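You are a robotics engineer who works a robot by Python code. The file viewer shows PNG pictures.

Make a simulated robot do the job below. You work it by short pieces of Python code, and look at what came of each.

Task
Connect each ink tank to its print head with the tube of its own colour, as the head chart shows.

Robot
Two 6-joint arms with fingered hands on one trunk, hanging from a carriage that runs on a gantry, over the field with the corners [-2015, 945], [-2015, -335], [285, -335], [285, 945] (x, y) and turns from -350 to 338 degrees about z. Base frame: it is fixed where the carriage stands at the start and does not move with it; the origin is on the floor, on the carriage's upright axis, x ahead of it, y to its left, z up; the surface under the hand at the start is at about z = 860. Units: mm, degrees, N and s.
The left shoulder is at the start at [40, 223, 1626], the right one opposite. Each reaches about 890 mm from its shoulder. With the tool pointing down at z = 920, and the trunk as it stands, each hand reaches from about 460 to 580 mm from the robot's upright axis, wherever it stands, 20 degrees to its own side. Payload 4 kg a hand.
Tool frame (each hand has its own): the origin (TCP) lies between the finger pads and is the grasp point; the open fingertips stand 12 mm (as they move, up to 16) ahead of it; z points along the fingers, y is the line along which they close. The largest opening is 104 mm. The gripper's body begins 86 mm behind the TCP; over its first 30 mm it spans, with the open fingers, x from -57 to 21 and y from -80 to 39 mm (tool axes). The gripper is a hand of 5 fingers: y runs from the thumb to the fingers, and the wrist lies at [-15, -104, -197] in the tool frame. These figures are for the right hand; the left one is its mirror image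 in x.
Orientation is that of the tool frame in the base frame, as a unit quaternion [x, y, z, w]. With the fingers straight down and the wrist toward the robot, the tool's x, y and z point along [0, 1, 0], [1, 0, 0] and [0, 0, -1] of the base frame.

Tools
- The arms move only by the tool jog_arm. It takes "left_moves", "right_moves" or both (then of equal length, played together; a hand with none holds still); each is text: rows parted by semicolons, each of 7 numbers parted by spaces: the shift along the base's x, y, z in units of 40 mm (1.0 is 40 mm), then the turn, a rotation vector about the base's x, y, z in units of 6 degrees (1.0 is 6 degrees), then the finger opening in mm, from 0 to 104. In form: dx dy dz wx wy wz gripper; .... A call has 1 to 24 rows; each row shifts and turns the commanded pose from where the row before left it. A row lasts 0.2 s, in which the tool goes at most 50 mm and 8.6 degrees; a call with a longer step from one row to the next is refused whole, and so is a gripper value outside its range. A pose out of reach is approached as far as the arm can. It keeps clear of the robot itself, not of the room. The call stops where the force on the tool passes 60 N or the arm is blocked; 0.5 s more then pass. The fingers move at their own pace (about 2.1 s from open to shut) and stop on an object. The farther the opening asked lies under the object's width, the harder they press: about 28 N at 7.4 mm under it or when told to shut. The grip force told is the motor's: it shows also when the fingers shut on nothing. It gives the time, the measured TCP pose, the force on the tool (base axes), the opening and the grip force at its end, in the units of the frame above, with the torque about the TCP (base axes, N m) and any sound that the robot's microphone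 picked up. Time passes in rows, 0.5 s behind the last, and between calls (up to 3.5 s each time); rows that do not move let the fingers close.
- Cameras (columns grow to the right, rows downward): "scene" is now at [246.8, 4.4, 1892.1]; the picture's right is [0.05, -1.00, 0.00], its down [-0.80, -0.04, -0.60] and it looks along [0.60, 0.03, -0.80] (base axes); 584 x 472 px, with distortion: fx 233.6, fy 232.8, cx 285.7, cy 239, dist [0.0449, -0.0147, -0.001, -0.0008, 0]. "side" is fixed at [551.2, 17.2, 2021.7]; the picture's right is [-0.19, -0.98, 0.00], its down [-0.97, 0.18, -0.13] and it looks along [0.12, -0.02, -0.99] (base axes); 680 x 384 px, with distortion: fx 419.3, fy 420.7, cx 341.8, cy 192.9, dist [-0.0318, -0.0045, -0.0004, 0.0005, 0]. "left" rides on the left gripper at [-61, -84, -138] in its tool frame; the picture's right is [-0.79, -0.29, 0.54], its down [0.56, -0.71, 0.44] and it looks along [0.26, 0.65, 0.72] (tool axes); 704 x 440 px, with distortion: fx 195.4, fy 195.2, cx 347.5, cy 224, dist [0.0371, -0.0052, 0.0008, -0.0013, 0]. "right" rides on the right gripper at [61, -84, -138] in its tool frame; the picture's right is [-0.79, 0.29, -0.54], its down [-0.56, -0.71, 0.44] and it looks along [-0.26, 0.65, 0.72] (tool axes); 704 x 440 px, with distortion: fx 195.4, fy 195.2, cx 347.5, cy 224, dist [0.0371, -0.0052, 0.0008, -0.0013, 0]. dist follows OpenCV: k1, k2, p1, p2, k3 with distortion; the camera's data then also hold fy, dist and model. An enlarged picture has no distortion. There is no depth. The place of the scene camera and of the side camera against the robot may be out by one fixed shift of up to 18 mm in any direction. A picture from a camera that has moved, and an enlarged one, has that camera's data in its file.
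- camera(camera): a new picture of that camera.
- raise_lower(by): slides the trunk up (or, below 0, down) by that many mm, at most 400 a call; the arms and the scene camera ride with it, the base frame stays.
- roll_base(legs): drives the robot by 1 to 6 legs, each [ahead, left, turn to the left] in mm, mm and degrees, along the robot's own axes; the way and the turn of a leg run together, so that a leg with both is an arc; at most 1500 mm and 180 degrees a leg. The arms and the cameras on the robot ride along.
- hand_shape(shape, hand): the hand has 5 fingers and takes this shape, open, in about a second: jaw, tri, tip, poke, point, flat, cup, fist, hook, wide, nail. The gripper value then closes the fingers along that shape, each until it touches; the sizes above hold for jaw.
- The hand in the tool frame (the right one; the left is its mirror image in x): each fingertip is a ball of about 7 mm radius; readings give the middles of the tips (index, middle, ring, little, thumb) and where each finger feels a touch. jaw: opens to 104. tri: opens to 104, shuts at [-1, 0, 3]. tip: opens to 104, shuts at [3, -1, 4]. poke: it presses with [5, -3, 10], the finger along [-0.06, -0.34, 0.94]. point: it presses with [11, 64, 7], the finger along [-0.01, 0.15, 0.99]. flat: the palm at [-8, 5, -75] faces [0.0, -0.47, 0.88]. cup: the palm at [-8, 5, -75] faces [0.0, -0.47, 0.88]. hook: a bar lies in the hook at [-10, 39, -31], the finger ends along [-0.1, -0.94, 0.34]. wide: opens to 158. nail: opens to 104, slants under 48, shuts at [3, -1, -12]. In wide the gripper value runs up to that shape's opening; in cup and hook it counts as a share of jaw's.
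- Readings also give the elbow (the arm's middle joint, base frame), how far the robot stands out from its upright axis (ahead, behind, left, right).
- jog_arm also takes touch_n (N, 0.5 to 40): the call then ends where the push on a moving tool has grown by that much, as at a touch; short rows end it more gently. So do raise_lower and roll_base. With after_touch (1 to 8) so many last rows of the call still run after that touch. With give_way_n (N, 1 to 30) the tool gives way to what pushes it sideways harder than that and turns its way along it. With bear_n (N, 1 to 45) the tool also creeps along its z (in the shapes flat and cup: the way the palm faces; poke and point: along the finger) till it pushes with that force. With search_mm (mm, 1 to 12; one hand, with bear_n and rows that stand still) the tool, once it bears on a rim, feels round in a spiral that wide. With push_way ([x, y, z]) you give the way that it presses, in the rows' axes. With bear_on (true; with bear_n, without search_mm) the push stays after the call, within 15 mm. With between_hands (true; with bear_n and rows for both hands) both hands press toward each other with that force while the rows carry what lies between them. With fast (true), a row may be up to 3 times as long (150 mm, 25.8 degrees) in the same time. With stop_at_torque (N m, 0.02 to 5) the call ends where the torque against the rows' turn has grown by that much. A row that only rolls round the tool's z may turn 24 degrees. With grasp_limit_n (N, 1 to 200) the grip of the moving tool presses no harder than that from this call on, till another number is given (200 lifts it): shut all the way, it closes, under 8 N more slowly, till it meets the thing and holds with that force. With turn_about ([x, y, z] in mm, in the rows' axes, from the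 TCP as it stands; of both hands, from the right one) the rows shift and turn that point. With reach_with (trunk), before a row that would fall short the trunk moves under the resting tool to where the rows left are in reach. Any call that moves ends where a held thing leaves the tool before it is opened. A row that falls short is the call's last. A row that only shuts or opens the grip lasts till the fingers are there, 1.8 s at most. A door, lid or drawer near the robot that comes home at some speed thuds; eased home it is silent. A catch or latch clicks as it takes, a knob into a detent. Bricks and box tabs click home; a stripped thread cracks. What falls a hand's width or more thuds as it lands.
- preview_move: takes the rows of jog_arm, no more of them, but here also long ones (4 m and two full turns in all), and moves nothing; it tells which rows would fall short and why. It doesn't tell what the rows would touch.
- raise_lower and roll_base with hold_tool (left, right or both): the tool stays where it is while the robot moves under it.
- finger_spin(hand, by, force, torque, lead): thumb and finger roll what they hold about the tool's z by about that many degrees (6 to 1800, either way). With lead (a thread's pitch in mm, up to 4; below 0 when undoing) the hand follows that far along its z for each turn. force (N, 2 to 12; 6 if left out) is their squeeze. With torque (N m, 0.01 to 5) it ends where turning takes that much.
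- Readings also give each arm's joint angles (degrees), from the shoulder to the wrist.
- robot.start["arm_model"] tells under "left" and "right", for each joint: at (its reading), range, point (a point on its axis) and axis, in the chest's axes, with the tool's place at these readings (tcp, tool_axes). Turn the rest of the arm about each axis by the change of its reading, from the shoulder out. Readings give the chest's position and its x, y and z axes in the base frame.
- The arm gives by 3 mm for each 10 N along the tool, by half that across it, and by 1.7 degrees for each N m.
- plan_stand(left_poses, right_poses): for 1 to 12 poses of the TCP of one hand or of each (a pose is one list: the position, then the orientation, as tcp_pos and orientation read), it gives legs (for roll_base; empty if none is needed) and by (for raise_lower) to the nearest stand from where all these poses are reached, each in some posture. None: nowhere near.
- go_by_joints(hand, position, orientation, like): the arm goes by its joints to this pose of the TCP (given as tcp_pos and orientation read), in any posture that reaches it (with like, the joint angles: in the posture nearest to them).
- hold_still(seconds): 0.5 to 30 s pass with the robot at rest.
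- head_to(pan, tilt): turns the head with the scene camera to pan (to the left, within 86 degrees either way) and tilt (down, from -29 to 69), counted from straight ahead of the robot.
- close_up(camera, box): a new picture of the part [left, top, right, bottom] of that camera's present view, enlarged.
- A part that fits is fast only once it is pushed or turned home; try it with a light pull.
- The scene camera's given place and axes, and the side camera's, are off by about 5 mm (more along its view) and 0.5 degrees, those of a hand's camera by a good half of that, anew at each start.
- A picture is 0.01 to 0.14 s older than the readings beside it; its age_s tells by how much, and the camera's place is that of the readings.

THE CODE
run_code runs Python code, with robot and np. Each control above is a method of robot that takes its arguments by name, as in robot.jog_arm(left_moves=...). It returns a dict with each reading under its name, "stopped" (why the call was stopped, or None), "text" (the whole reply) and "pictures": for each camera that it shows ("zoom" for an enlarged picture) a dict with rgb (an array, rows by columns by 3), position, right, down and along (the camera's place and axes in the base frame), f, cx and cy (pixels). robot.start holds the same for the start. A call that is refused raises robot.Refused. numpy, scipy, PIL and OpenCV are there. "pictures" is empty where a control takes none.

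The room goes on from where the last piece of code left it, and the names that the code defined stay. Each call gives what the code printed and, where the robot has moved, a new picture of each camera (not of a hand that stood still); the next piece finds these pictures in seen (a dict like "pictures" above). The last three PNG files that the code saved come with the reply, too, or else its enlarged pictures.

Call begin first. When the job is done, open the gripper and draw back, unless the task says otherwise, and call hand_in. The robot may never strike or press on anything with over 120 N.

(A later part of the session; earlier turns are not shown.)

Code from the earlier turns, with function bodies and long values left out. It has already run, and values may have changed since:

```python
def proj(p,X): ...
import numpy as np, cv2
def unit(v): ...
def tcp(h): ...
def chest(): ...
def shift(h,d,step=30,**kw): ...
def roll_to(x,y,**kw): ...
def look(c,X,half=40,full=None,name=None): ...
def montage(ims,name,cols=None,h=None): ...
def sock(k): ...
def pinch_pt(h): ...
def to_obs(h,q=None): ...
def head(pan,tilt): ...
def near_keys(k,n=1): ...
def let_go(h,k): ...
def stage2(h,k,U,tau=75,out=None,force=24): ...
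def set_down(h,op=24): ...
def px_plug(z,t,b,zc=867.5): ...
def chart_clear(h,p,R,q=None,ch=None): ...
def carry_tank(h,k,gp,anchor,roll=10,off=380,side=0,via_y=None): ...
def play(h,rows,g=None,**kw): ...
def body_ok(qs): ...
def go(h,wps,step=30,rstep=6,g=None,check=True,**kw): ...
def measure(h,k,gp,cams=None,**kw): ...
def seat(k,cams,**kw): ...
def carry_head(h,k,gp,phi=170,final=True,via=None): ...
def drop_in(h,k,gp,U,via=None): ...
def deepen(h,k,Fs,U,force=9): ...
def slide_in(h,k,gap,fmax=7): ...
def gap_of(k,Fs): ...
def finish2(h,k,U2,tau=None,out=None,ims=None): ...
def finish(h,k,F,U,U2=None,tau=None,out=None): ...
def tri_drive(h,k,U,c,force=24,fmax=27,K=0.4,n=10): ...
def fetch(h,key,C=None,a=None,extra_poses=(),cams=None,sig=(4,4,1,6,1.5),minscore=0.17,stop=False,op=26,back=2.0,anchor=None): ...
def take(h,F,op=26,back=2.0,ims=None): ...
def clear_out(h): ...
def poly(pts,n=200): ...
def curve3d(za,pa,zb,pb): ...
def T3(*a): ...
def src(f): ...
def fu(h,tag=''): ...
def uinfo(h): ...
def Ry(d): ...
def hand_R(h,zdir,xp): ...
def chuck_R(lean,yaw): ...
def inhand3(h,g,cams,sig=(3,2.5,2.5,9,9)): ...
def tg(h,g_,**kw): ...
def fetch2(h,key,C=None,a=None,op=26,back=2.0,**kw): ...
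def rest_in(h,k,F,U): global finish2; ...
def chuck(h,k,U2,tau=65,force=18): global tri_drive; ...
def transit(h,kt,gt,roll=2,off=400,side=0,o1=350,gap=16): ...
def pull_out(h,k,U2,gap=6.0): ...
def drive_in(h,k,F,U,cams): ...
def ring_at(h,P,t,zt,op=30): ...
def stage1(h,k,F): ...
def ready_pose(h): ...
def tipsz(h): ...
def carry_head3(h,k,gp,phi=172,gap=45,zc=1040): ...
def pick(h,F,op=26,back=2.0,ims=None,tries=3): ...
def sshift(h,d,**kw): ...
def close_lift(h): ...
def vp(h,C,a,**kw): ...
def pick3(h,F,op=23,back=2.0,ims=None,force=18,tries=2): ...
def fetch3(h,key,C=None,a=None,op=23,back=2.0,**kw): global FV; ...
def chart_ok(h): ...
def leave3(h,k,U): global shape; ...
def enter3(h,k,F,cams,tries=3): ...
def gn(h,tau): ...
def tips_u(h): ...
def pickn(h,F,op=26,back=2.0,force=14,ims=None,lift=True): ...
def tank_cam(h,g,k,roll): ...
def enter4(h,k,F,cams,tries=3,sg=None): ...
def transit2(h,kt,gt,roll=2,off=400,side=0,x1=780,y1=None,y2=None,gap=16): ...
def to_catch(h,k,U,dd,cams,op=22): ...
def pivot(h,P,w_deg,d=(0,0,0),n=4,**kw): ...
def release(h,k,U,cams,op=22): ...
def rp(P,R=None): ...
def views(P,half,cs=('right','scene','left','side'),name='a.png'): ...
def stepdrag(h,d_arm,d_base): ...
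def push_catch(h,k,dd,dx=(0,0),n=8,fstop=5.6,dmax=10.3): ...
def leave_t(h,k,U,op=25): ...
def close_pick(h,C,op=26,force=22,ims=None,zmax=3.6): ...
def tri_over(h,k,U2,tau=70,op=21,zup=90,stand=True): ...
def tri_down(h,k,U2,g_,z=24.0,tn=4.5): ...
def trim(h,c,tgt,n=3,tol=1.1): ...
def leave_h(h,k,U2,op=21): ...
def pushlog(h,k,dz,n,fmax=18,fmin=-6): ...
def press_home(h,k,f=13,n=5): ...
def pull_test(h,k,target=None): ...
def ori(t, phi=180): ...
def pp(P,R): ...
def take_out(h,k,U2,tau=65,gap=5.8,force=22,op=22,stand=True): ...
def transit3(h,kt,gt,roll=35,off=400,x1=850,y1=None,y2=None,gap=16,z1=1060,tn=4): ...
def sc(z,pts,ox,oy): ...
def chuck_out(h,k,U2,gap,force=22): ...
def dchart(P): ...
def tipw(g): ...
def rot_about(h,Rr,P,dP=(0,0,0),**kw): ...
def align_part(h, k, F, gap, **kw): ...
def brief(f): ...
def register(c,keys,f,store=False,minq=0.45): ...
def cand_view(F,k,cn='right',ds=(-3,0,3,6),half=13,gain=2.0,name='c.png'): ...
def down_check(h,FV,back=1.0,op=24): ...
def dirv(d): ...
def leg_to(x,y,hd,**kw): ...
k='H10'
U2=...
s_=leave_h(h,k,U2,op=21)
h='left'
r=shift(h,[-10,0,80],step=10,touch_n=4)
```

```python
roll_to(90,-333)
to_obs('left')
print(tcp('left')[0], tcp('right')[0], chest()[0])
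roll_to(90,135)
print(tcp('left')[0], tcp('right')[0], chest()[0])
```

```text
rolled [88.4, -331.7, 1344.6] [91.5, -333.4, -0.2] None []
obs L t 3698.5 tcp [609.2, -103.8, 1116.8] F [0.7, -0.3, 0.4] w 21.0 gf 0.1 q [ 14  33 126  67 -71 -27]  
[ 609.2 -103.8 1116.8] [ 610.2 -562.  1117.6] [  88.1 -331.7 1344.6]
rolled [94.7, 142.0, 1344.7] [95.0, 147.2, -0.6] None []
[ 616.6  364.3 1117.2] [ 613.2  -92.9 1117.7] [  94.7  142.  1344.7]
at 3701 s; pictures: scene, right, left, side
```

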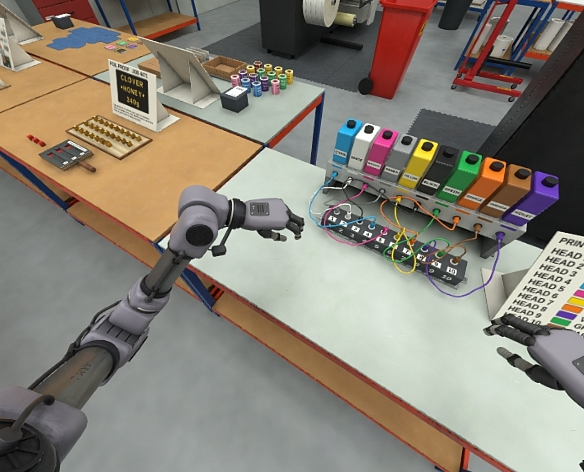

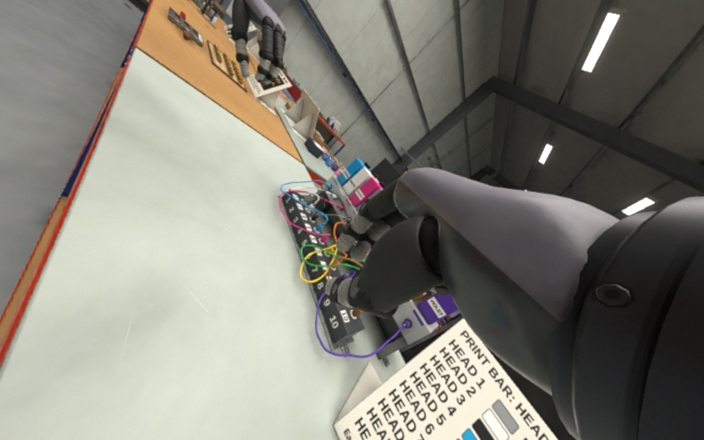

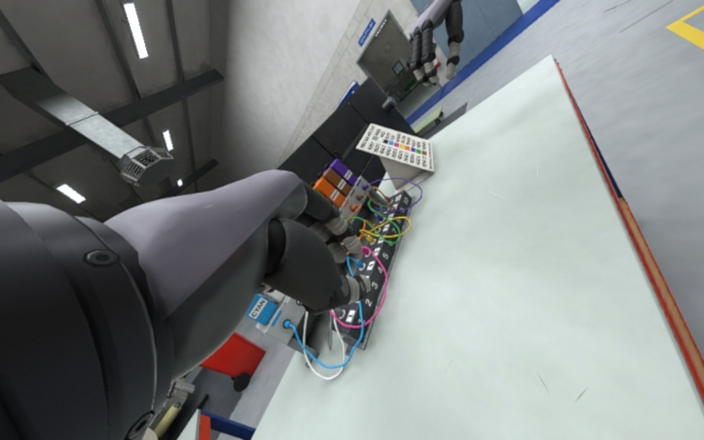

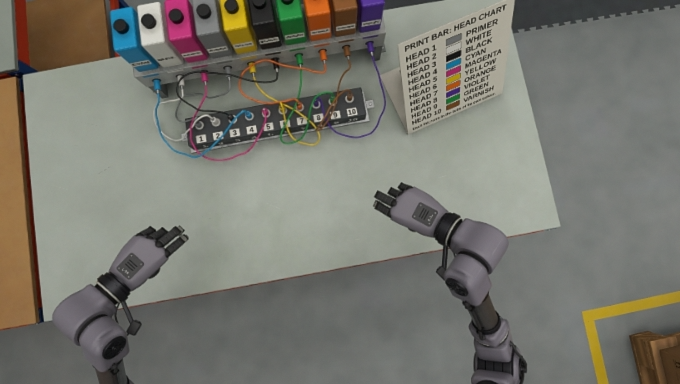

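```python
roll_to(230,135)
head(0,50)
from PIL import Image
z1=robot.close_up(camera='side',box=[130,35,270,175])['pictures']['zoom']
z2=robot.close_up(camera='side',box=[255,25,395,165])['pictures']['zoom']
Image.fromarray(z1['rgb']).save('s1.png'); Image.fromarray(z2['rgb']).save('s2.png')
z3=look('scene',[985,135,950],330)
Image.fromarray(z3['rgb']).save('s3.png')
print(z1['rgb'].shape,z3['rgb'].shape)
```

```text
rolled [227.4, 134.1, 1345.4] [227.0, 136.2, -0.8] None []
(385, 680, 3) (475, 584, 3)
at 3704 s; pictures: scene, right, left, side, s1.png, s2.png, s3.png
```

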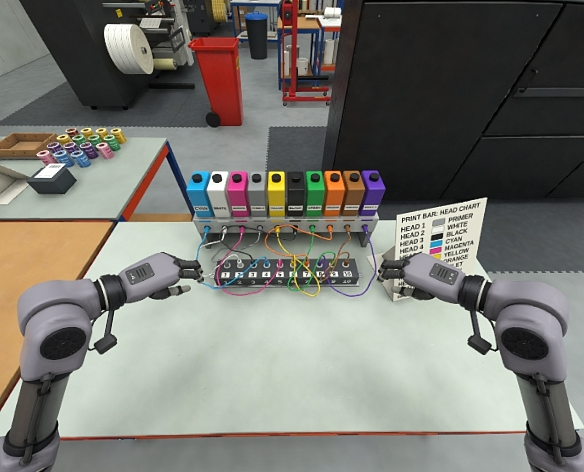

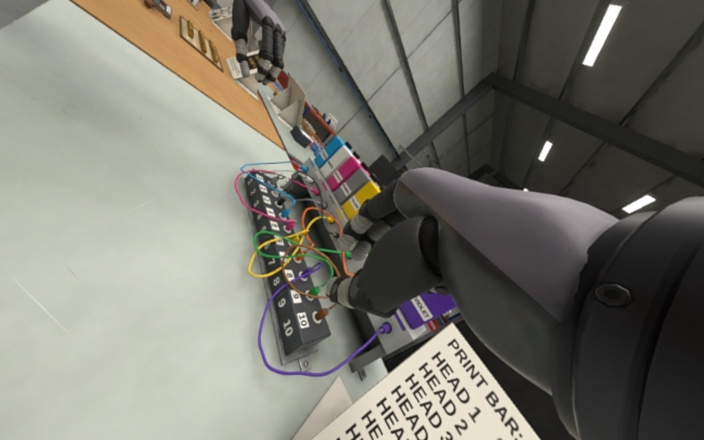

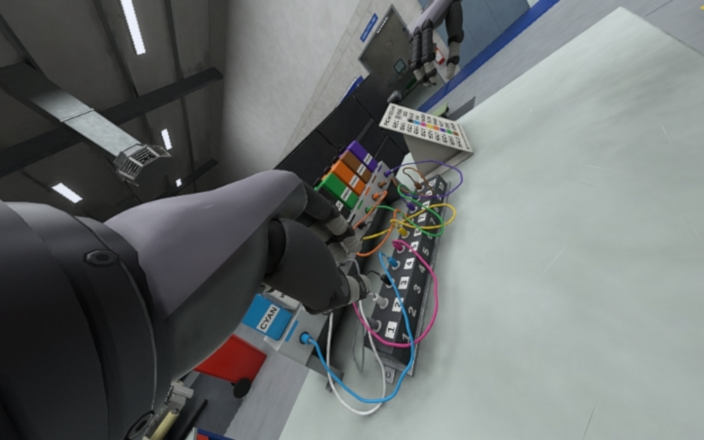

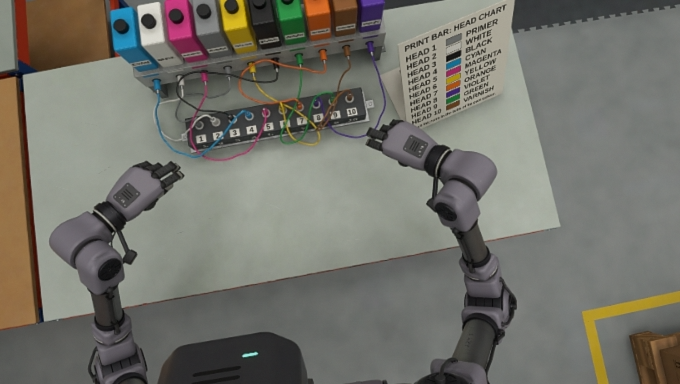

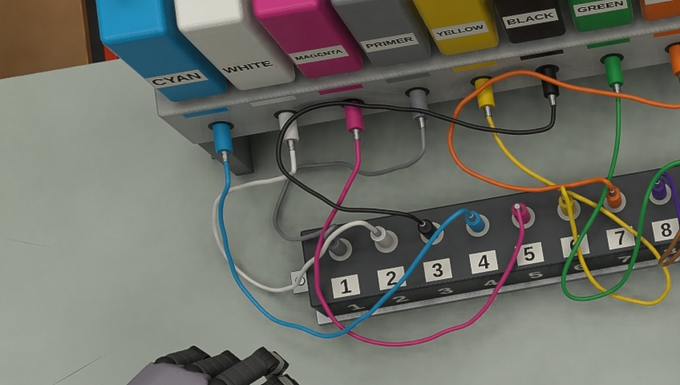

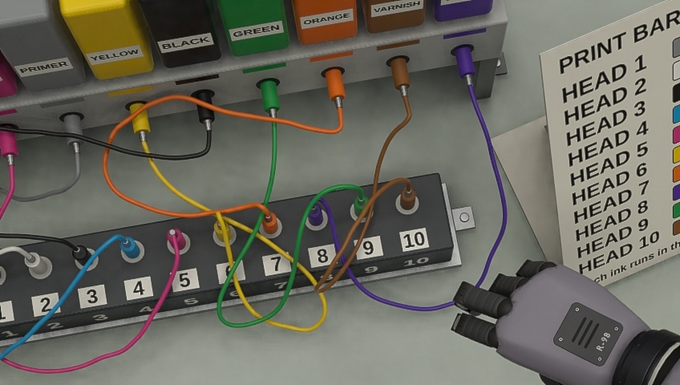

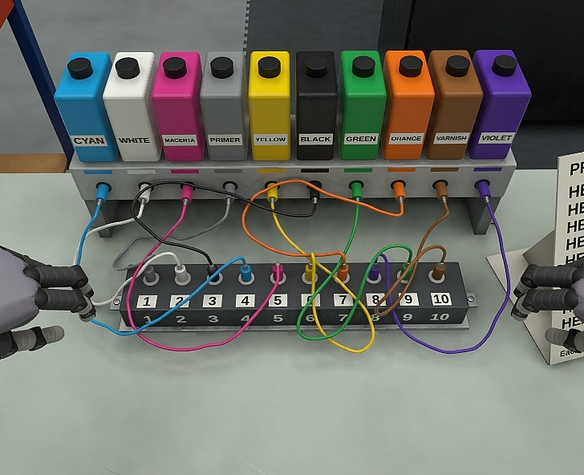

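```python
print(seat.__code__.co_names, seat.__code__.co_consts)
try:
    print(sock('T1'), sock('H1'))
    out=seat('T1',['left','side'])
    print(type(out), out if not isinstance(out,(list,dict)) else len(out))
except Exception as e:
    print('err',e)
```

```text
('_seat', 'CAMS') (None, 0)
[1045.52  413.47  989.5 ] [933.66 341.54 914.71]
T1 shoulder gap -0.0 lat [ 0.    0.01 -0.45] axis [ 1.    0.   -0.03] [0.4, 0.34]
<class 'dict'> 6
at 3704 s; pictures: 7045_zoom.png, 7047_zoom.png, 7048_zoom.png
```

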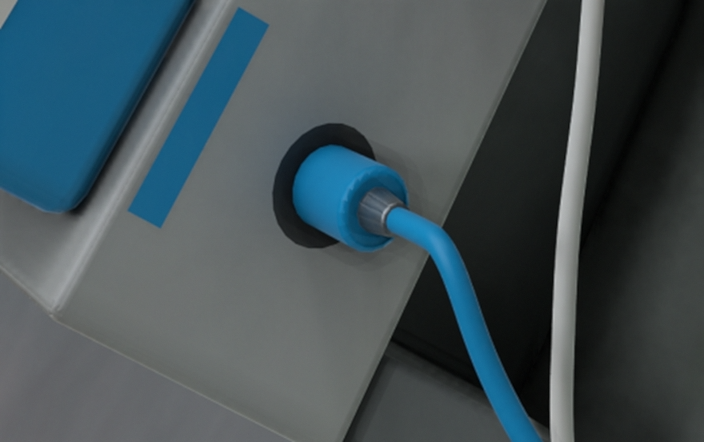

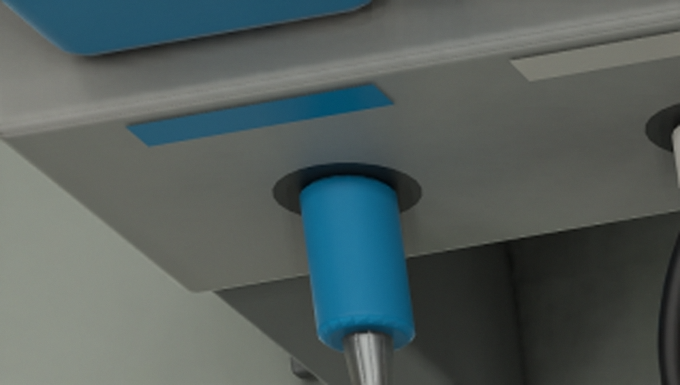

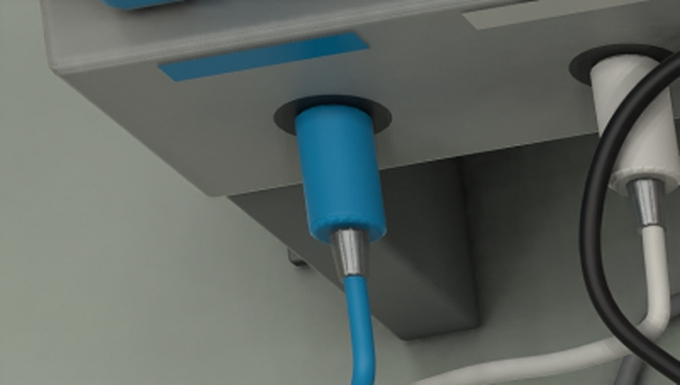

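```python
res={}
for i in range(2,11):
    k=f'T{i}'
    try:
        res[k]=seat(k,['side','scene'])
    except Exception as e:
        print(k,'err',e)
ims=[look('side',sock(f'T{i}')+np.array([-10,0,0]),24)['rgb'] for i in range(1,11)]
ims=[im[:,im.shape[1]//2-im.shape[0]//2:im.shape[1]//2+im.shape[0]//2] for im in ims]
montage(ims,'tanks.png',5,h=300)
```

```text
T2 shoulder gap 0.2 lat [ 0.   -0.11  0.31] axis [1.   0.01 0.03] [0.28, 0.35]
T3 shoulder gap 0.8 lat [ 0.    0.24 -0.4 ] axis [ 1.    0.   -0.02] [0.31, 0.38]
T4 shoulder gap 0.1 lat [ 0.    0.12 -0.33] axis [ 1.   -0.01 -0.02] [0.18, 0.25]
T5 shoulder gap 0.3 lat [ 0.   -0.02  0.52] axis [1.   0.02 0.03] [0.35, 0.39]
T6 shoulder gap 0.4 lat [ 0.   -0.19 -2.47] axis [ 0.99  0.   -0.15] [0.2, 0.23]
T7 shoulder gap 0.6 lat [ 0.   -0.14 -0.67] axis [ 1.   -0.02 -0.07] [0.39, 0.35]
T8 shoulder gap 0.3 lat [ 0.   -0.15 -0.21] axis [ 1.   -0.   -0.02] [0.45, 0.44]
T9 shoulder gap -0.0 lat [ 0.   -0.31 -0.7 ] axis [ 1.   -0.   -0.05] [0.34, 0.33]
T10 shoulder gap 0.0 lat [ 0.   -0.29 -0.75] axis [ 1.   -0.01 -0.05] [0.4, 0.39]
at 3704 s; pictures: tanks.png
```

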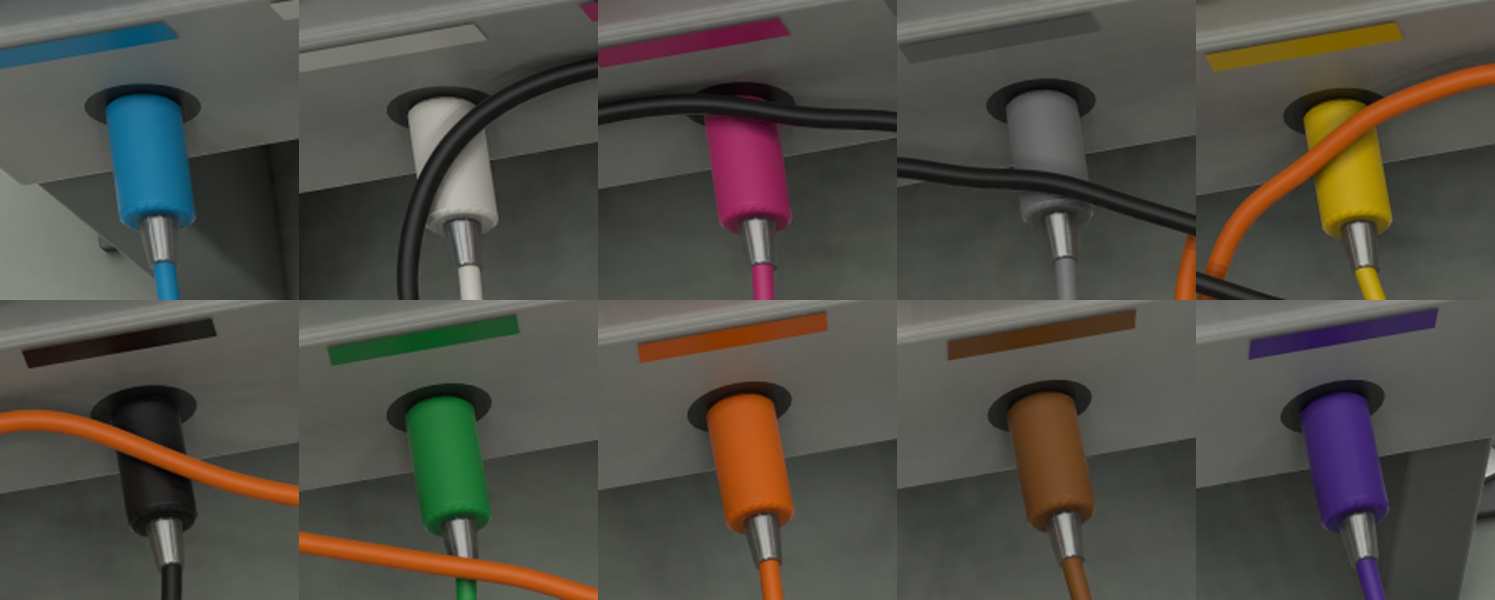

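```python
for i in range(1,11):
    k=f'H{i}'
    try:
        res[k]=seat(k,['left' if i<=5 else 'right','scene'])
    except Exception as e:
        print(k,'err',e)
def sq(im): 
    return im[:,im.shape[1]//2-im.shape[0]//2:im.shape[1]//2+im.shape[0]//2]
ims=[sq(look('left' if i<=5 else 'right',sock(f'H{i}')+np.array([0,0,14]),28)['rgb']) for i in range(1,11)]
ims=[np.rot90(im,-1) if i<5 else np.rot90(im,1) for i,im in enumerate(ims)]
montage([np.ascontiguousarray(im) for im in ims],'heads.png',5,h=300)
ims=[sq(look('scene',sock(f'H{i}')+np.array([0,0,10]),30)['rgb']) for i in range(1,11)]
montage([np.ascontiguousarray(im) for im in ims],'heads2.png',5,h=300)
```

```text
H1 shoulder gap -0.6 lat [-0.13 -0.08  0.  ] axis [-0.01  0.   -1.  ] [0.21, 0.22]
H2 shoulder gap 0.5 lat [ 1.19 -0.13  0.  ] axis [ 0.05 -0.02 -1.  ] [0.29, 0.28]
H3 shoulder gap -0.1 lat [-0.14 -0.11  0.  ] axis [ 0.02 -0.02 -1.  ] [0.31, 0.32]
H4 shoulder gap 0.0 lat [-0.29 -0.05  0.  ] axis [ 0.02  0.01 -1.  ] [0.36, 0.4]
H5 shoulder gap -0.4 lat [-0.13  0.01  0.  ] axis [ 0.  0. -1.] [0.34, 0.5]
H6 shoulder gap -0.8 lat [-0.12 -0.04  0.  ] axis [-0.    0.01 -1.  ] [0.32, 0.47]
H7 shoulder gap -0.3 lat [0.33 0.02 0.  ] axis [ 0.04  0.03 -1.  ] [0.34, 0.37]
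H8 shoulder gap 0.1 lat [0.21 0.42 0.  ] axis [ 0.02  0.   -1.  ] [0.4, 0.35]
H9 shoulder gap 0.1 lat [0.13 0.05 0.  ] axis [ 0.01  0.01 -1.  ] [0.33, 0.36]
H10 shoulder gap -0.7 lat [ 0.06 -0.12  0.  ] axis [-0.    0.02 -1.  ] [0.37, 0.38]
at 3704 s; pictures: heads.png, heads2.png
```

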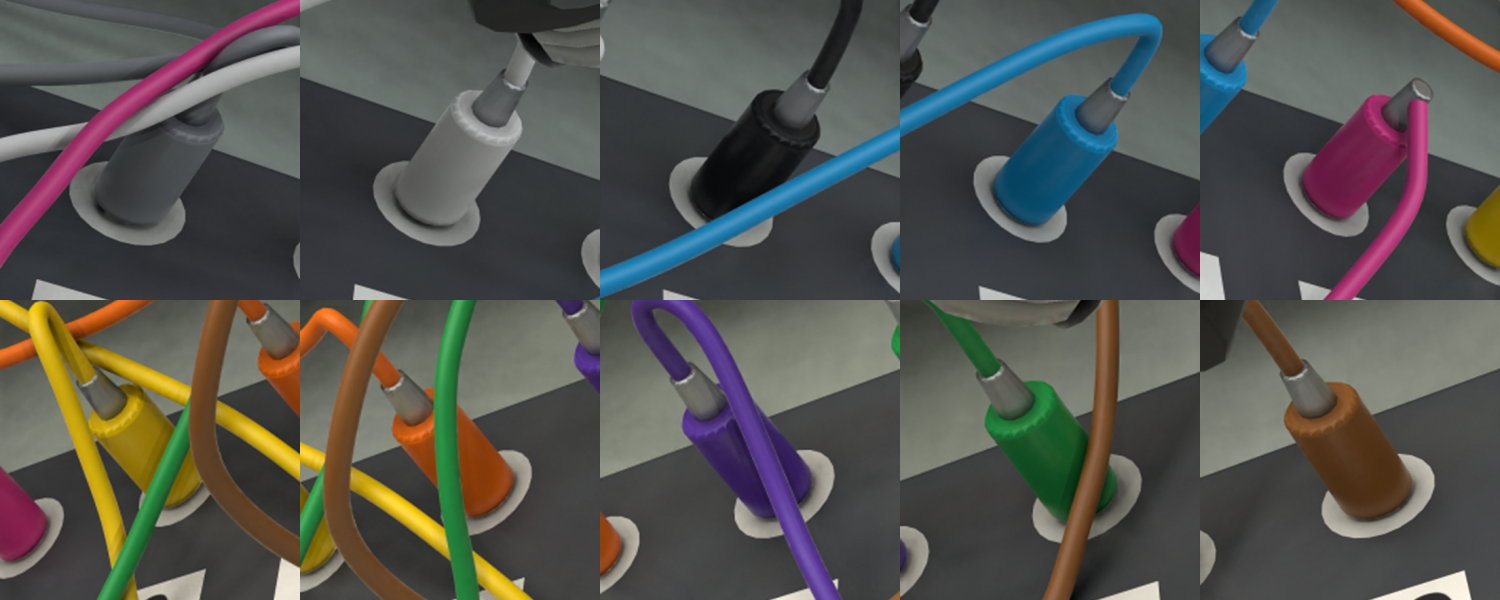

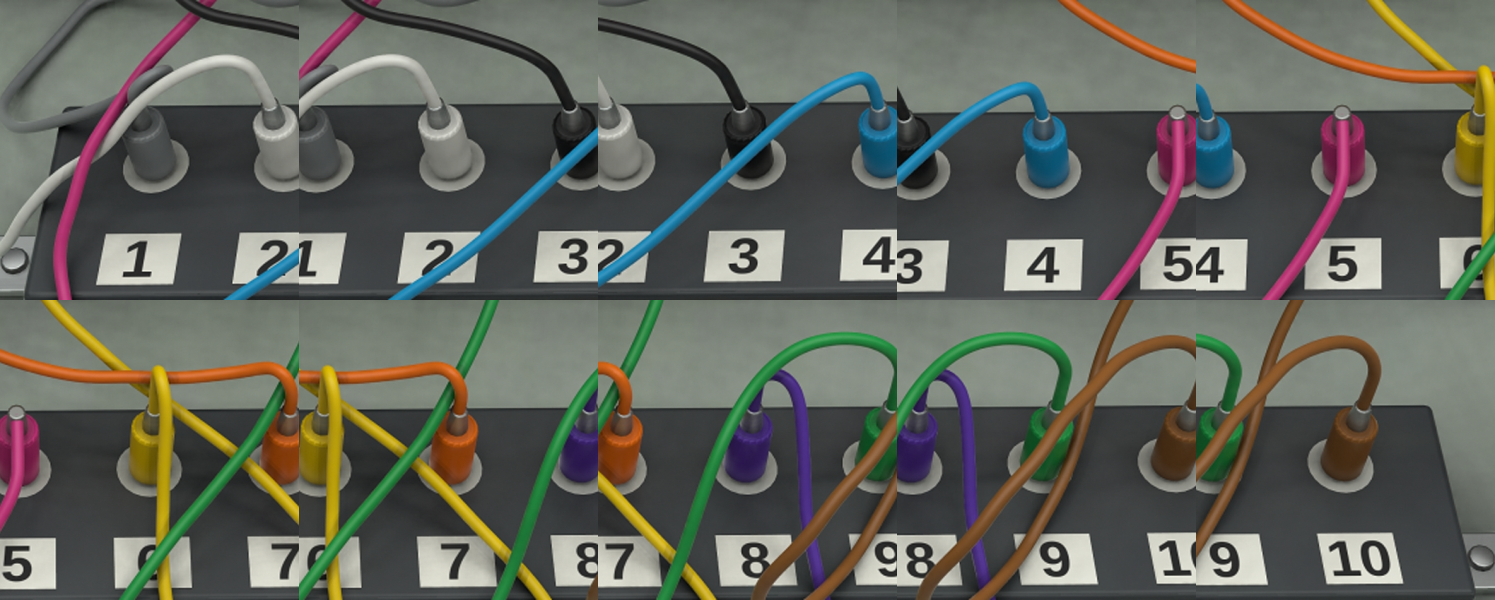

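```python
import types
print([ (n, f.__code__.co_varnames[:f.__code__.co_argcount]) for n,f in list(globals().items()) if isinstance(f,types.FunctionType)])
zz=views(sock('H5')+np.array([-45,40,30]),95,name='a.png')
```

```text
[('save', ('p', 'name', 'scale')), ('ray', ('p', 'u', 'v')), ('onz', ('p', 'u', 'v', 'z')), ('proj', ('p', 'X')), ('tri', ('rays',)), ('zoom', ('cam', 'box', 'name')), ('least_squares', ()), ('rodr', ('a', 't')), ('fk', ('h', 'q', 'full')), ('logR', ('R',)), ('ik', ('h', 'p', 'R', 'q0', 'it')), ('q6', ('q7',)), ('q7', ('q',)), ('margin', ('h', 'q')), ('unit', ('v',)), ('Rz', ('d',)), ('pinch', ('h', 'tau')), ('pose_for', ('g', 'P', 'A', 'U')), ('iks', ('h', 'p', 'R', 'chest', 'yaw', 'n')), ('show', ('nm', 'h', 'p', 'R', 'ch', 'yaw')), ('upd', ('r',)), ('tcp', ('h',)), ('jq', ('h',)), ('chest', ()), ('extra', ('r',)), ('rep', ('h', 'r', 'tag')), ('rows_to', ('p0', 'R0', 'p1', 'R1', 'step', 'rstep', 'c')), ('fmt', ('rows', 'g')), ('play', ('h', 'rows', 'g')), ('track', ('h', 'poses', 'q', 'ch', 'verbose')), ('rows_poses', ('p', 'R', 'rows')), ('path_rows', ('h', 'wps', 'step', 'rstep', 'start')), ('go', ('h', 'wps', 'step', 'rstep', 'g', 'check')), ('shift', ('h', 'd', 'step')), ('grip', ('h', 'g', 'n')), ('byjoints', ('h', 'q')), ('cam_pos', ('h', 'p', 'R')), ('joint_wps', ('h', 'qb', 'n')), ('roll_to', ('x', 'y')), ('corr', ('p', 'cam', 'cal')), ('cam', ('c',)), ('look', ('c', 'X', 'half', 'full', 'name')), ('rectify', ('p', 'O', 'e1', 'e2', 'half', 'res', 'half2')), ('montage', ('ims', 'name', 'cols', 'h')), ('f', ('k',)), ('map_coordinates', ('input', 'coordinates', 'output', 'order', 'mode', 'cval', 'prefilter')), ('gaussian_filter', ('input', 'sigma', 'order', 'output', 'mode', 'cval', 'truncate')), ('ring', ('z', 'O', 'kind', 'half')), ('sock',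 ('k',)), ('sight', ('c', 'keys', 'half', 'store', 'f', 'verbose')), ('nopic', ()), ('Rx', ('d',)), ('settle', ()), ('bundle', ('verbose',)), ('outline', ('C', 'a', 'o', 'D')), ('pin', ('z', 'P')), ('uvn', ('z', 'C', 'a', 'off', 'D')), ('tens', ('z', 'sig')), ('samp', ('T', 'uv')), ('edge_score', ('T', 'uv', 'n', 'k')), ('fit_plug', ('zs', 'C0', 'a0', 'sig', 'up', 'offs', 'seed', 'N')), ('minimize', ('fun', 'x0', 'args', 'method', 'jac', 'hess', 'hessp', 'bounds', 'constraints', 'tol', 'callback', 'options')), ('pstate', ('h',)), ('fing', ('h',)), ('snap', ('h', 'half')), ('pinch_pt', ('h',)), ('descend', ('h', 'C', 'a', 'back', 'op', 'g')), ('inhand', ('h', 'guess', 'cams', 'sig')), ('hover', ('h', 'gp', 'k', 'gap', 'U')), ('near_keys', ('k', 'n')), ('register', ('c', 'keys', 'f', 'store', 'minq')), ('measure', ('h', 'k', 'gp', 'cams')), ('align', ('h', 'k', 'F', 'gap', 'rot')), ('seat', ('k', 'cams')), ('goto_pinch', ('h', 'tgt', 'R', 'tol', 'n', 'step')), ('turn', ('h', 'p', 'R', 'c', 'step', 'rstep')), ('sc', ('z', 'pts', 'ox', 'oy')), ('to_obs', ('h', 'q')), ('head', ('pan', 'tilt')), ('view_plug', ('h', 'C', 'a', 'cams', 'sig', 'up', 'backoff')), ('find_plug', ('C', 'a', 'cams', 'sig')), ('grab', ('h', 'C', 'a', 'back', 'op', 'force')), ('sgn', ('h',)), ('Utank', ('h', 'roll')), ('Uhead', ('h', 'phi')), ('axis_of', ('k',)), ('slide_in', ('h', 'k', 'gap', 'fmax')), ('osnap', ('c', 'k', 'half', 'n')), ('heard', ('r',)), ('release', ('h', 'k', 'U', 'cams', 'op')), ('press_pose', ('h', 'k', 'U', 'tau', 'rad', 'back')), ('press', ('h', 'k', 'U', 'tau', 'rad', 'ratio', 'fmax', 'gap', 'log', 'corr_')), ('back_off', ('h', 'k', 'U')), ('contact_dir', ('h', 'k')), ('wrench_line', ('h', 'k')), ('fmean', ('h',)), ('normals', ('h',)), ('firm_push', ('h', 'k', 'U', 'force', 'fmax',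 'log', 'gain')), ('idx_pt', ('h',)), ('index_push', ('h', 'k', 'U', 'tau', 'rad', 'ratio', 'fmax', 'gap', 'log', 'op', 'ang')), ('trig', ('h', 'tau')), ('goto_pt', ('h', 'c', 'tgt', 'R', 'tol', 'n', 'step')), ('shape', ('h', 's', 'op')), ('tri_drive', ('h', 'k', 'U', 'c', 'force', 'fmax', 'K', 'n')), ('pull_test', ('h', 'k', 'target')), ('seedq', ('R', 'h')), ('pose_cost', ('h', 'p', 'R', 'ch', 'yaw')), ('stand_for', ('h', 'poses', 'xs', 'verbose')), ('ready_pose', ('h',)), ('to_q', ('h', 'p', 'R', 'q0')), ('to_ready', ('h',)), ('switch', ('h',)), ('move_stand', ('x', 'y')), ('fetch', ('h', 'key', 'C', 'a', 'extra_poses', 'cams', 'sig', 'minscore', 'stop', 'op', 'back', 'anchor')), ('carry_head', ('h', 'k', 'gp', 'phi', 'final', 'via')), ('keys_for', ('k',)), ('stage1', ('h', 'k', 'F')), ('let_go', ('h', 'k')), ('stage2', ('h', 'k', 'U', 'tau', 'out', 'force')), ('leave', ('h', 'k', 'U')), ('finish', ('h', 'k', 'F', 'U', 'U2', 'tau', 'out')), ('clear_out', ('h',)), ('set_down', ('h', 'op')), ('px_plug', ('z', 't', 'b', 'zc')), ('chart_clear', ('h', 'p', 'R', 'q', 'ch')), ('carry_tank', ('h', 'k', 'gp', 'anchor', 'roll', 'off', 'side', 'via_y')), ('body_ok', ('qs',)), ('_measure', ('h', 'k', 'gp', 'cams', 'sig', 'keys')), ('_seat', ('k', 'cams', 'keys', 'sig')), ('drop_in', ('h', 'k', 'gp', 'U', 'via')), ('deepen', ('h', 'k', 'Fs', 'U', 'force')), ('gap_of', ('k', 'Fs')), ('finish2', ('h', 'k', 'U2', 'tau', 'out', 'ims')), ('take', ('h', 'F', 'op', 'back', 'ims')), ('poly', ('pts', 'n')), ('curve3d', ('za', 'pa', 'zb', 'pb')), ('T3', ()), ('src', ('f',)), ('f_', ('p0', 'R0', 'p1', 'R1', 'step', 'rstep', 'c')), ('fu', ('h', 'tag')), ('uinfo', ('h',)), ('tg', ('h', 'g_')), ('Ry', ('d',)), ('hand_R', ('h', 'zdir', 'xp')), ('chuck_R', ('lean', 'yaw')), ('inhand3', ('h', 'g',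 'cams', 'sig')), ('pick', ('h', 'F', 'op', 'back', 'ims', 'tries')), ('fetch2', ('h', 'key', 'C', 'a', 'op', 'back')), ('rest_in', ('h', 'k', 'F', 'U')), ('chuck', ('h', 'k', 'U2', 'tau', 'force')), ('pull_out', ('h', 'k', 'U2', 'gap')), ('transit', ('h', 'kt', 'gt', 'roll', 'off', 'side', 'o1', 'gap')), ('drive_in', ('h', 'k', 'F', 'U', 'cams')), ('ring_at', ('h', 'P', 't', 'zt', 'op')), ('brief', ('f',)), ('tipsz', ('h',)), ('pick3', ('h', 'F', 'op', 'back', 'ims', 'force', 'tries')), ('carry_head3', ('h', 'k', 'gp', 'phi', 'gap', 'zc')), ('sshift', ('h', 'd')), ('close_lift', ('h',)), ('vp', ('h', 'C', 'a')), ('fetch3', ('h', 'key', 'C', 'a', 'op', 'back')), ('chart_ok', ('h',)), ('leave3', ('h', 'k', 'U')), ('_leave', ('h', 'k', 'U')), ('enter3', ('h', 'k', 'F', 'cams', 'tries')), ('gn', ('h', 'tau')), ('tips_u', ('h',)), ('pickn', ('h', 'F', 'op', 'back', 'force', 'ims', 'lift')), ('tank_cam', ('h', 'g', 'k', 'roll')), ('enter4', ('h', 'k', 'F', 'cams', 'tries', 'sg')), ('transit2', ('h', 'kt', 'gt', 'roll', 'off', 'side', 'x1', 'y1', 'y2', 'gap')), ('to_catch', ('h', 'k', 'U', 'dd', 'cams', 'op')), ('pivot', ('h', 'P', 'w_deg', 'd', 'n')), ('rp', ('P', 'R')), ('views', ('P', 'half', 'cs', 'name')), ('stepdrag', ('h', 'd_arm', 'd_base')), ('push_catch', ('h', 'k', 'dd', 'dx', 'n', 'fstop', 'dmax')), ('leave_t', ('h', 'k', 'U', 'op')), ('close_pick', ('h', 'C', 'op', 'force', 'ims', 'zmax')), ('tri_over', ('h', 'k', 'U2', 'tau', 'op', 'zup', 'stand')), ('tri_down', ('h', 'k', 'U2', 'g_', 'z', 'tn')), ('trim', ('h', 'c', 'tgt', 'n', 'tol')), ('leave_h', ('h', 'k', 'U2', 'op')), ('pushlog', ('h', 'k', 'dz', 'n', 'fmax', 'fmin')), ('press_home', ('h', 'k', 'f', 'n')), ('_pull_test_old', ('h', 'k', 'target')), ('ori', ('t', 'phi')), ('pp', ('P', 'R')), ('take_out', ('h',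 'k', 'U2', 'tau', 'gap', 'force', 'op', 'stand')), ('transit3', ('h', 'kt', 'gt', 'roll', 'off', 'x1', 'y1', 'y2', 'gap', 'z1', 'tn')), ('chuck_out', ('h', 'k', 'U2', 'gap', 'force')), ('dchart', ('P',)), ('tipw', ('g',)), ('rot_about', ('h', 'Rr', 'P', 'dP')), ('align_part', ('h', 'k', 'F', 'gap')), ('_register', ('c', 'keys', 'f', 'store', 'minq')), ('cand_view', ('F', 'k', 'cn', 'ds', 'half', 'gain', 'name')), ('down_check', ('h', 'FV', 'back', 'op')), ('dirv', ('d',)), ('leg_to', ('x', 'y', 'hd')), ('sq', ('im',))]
at 3704 s; pictures: a.png
```

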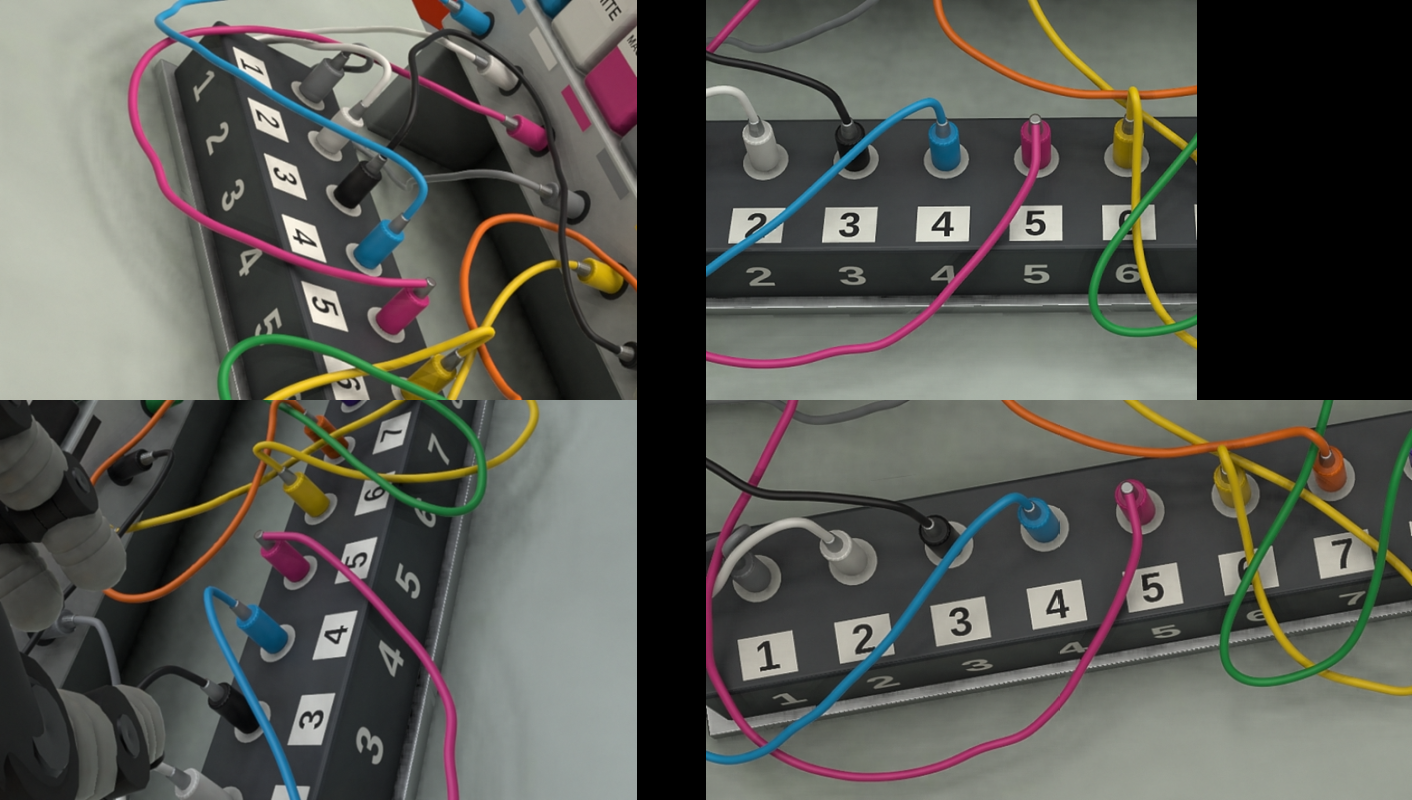

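```python
import cv2
from scipy import ndimage as ndi
def cmask(rgb,col):
    hsv=cv2.cvtColor(rgb,cv2.COLOR_RGB2HSV); H,S,V=[hsv[...,i].astype(int) for i in range(3)]
    lo,hi={'mag':(155,176),'cyan':(95,108),'green':(58,80),'yellow':(20,31),'orange':(6,14)}[col]
    return (H>=lo)&(H<=hi)&(S>120)&(V>45)
def ridge(rgb,col):
    m=cmask(rgb,col); return ndi.gaussian_filter(ndi.distance_transform_edt(~m)-np.minimum(ndi.distance_transform_edt(m),3),1.0)
def pj(z,X):
    d=np.atleast_2d(X)-np.array(z['position']); w=d@np.array(z['along'])
    return np.c_[z['cx']+z['f']*(d@np.array(z['right']))/w, z['cy']+z['f']*(d@np.array(z['down']))/w], w
def cost_pts(zs,Ds,X):
    c=0
    for z,D in zip(zs,Ds):
        uv,w=pj(z,X); v=ndi.map_coordinates(D,[uv[:,1],uv[:,0]],order=1,mode='nearest')*w/z['f']
        c=c+np.minimum(v,3)
    return c
rng=np.random.default_rng(0); DIRS=rng.normal(size=(4000,3)); DIRS/=np.linalg.norm(DIRS,axis=1)[:,None]
def march(zs,col,P0,d0,n,step=7,cone=35):
    Ds=[ridge(z['rgb'],col) for z in zs]; P=[np.array(P0,float)]; d=unit(np.array(d0,float)); cs=[]
    for i in range(n):
        dd=DIRS[DIRS@d>np.cos(np.radians(cone))]
        c=cost_pts(zs,Ds,P[-1]+step*dd)+0.6*cost_pts(zs,Ds,P[-1]+1.6*step*dd)+1.0*(1-dd@d)
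        j=np.argmin(c); d=dd[j]; P.append(P[-1]+step*d); cs.append(c[j])
    return np.array(P),np.array(cs)
def overlay(zs,curves,name='a.png'):
    ims=[]
    for z in zs:
        im=z['rgb'].copy()
        for P in curves:
            for u in pj(z,P)[0]: cv2.circle(im,(int(round(u[0])),int(round(u[1]))),2,(255,255,255),-1)
        ims.append(im)
    montage(ims,name,2,h=400)
for c in ('right','left','scene'):
    try: register(c,['H2','H3','H4','H5','H7','H10'])
    except Exception as e: print(c,e)
zz=[look(c,sock('H5')+np.array([-45,50,20]),125) for c in ('right','scene','left','side')]
print(proj(zz[0],sock('H5')),pj(zz[0],sock('H5'))[0])
PM,cs=march(zz,'mag',sock('H5')+np.array([-6,0,29]),[-0.7,0,-0.6],34)
print(np.c_[np.arange(len(PM))*7,PM.round(0),np.r_[0,cs].round(1)])
overlay(zz,[PM])
```

```text
right register() missing 1 required positional argument: 'f'
left register() missing 1 required positional argument: 'f'
scene register() missing 1 required positional argument: 'f'
[429.67 331.28] [[429.67 331.28]]
[[   0.   928.   158.   944.     0. ]
 [   7.   926.   157.   937.   -11.5]
 [  14.   926.   157.   930.   -11.7]
 [  21.   928.   157.   923.   -11.8]
 [  28.   933.   156.   918.   -11.8]
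 [  35.   938.   156.   914.    -8.7]
 [  42.   943.   159.   910.    -0. ]
 [  49.   945.   165.   906.     0.3]
 [  56.   951.   168.   903.     6.9]
 [  63.   955.   173.   901.    11.4]
 [  70.   959.   178.   898.    11.3]
 [  77.   962.   184.   896.    11.2]
 [  84.   966.   189.   894.    11.2]
 [  91.   970.   194.   891.    11.2]
 [  98.   974.   199.   889.    11.1]
 [ 105.   978.   205.   887.    11.1]
 [ 112.   982.   210.   884.    11. ]
 [ 119.   986.   215.   882.    11. ]
 [ 126.   991.   220.   880.    11. ]
 [ 133.   995.   225.   877.    10.9]
 [ 140.  1000.   230.   875.    10.9]
 [ 147.  1004.   235.   873.    10.9]
 [ 154.  1009.   239.   870.    10.8]
 [ 161.  1014.   243.   867.    10.8]
 [ 168.  1019.   248.   865.    10.7]
 [ 175.  1024.   252.   862.    10.7]
 [ 182.  1029.   256.   860.    10.7]
 [ 189.  1033.   260.   857.    10.6]
 [ 196.  1038.   265.   854.    10.6]
 [ 203.  1043.   269.   850.    10.5]
 [ 210.  1047.   272.   846.    10.5]
 [ 217.  1052.   276.   843.    10.5]
 [ 224.  1056.   280.   839.    10.4]
 [ 231.  1061.   284.   836.    10.4]
 [ 238.  1065.   288.   832.    10.3]]
at 3704 s; pictures: a.png
```

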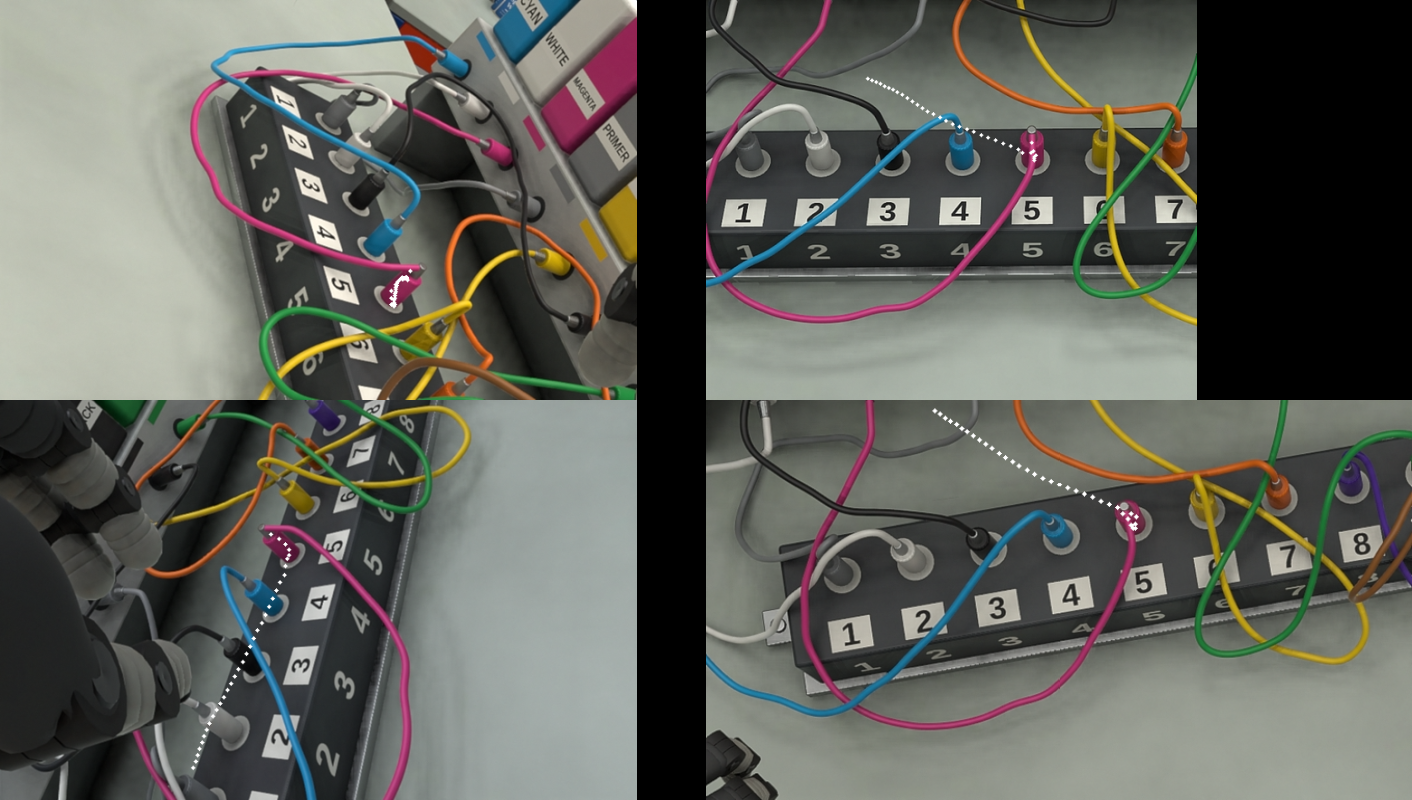

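```python
def seed(zs,col,c,half,stp=1.5):
    Ds=[ridge(z['rgb'],col) for z in zs]
    g=np.stack(np.meshgrid(*[np.arange(-a,a+.1,stp) for a in half],indexing='ij'),-1).reshape(-1,3)+c
    cc=cost_pts(zs,Ds,g); j=np.argmin(cc); return g[j],cc[j]
p0,c0=seed(zz,'mag',np.array([908,160,930.]),(0,20,25)); print(p0,c0)
PM,cs=march(zz,'mag',p0,[-0.8,0.2,-0.5],40)
print(np.c_[np.arange(len(PM))*7,PM.round(0),np.r_[0,cs].round(1)][::2])
PC,cs=march(zz,'cyan',sock('H4')+np.array([0,0,38]),[0,0,1],34,cone=50)
print(np.c_[np.arange(len(PC))*7,PC.round(0),np.r_[0,cs].round(1)][::2])
overlay(zz,[PM,PC])
```

```text
[908. 158. 941.] -6.013300169047529
[[  0.  908.  158.  941.    0. ]
 [ 14.  898.  165.  934.   -8.7]
 [ 28.  888.  172.  927.   -8.2]
 [ 42.  880.  180.  920.   -9.4]
 [ 56.  871.  190.  914.   -9.5]
 [ 70.  863.  199.  908.   -9.4]
 [ 84.  854.  209.  902.   -8.9]
 [ 98.  847.  220.  896.   -7.6]
 [112.  843.  232.  892.   -8.2]
 [126.  841.  245.  890.   -9.4]
 [140.  838.  259.  890.   -8.3]
 [154.  836.  273.  888.   -8.8]
 [168.  835.  287.  887.   -9.7]
 [182.  835.  300.  889.  -10.1]
 [196.  837.  314.  888.   -9.8]
 [210.  843.  322.  879.   -6.4]
 [224.  850.  326.  867.   -2.5]
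 [238.  857.  332.  857.   -0.4]
 [252.  864.  340.  848.    3.6]
 [266.  871.  349.  840.    4.1]
 [280.  879.  357.  832.    4. ]]
[[  0.  934.  204.  953.    0. ]
 [ 14.  931.  205.  966.   -9.3]
 [ 28.  925.  217.  970.   -9.2]
 [ 42.  918.  228.  967.   -8.7]
 [ 56.  911.  239.  961.   -8.1]
 [ 70.  904.  249.  955.   -8.8]
 [ 84.  897.  260.  950.   -9.6]
 [ 98.  889.  270.  945.   -9.3]
 [112.  882.  281.  939.   -9. ]
 [126.  876.  292.  934.   -7.9]
 [140.  869.  304.  929.   -8.6]
 [154.  864.  316.  924.   -9.3]
 [168.  860.  328.  919.   -9.9]
 [182.  857.  340.  913.   -8.2]
 [196.  853.  353.  907.   -2.2]
 [210.  852.  365.  906.   -3.6]
 [224.  855.  377.  900.   -8.5]
 [238.  860.  386.  891.   -7.7]]
at 3704 s; pictures: a.png
```

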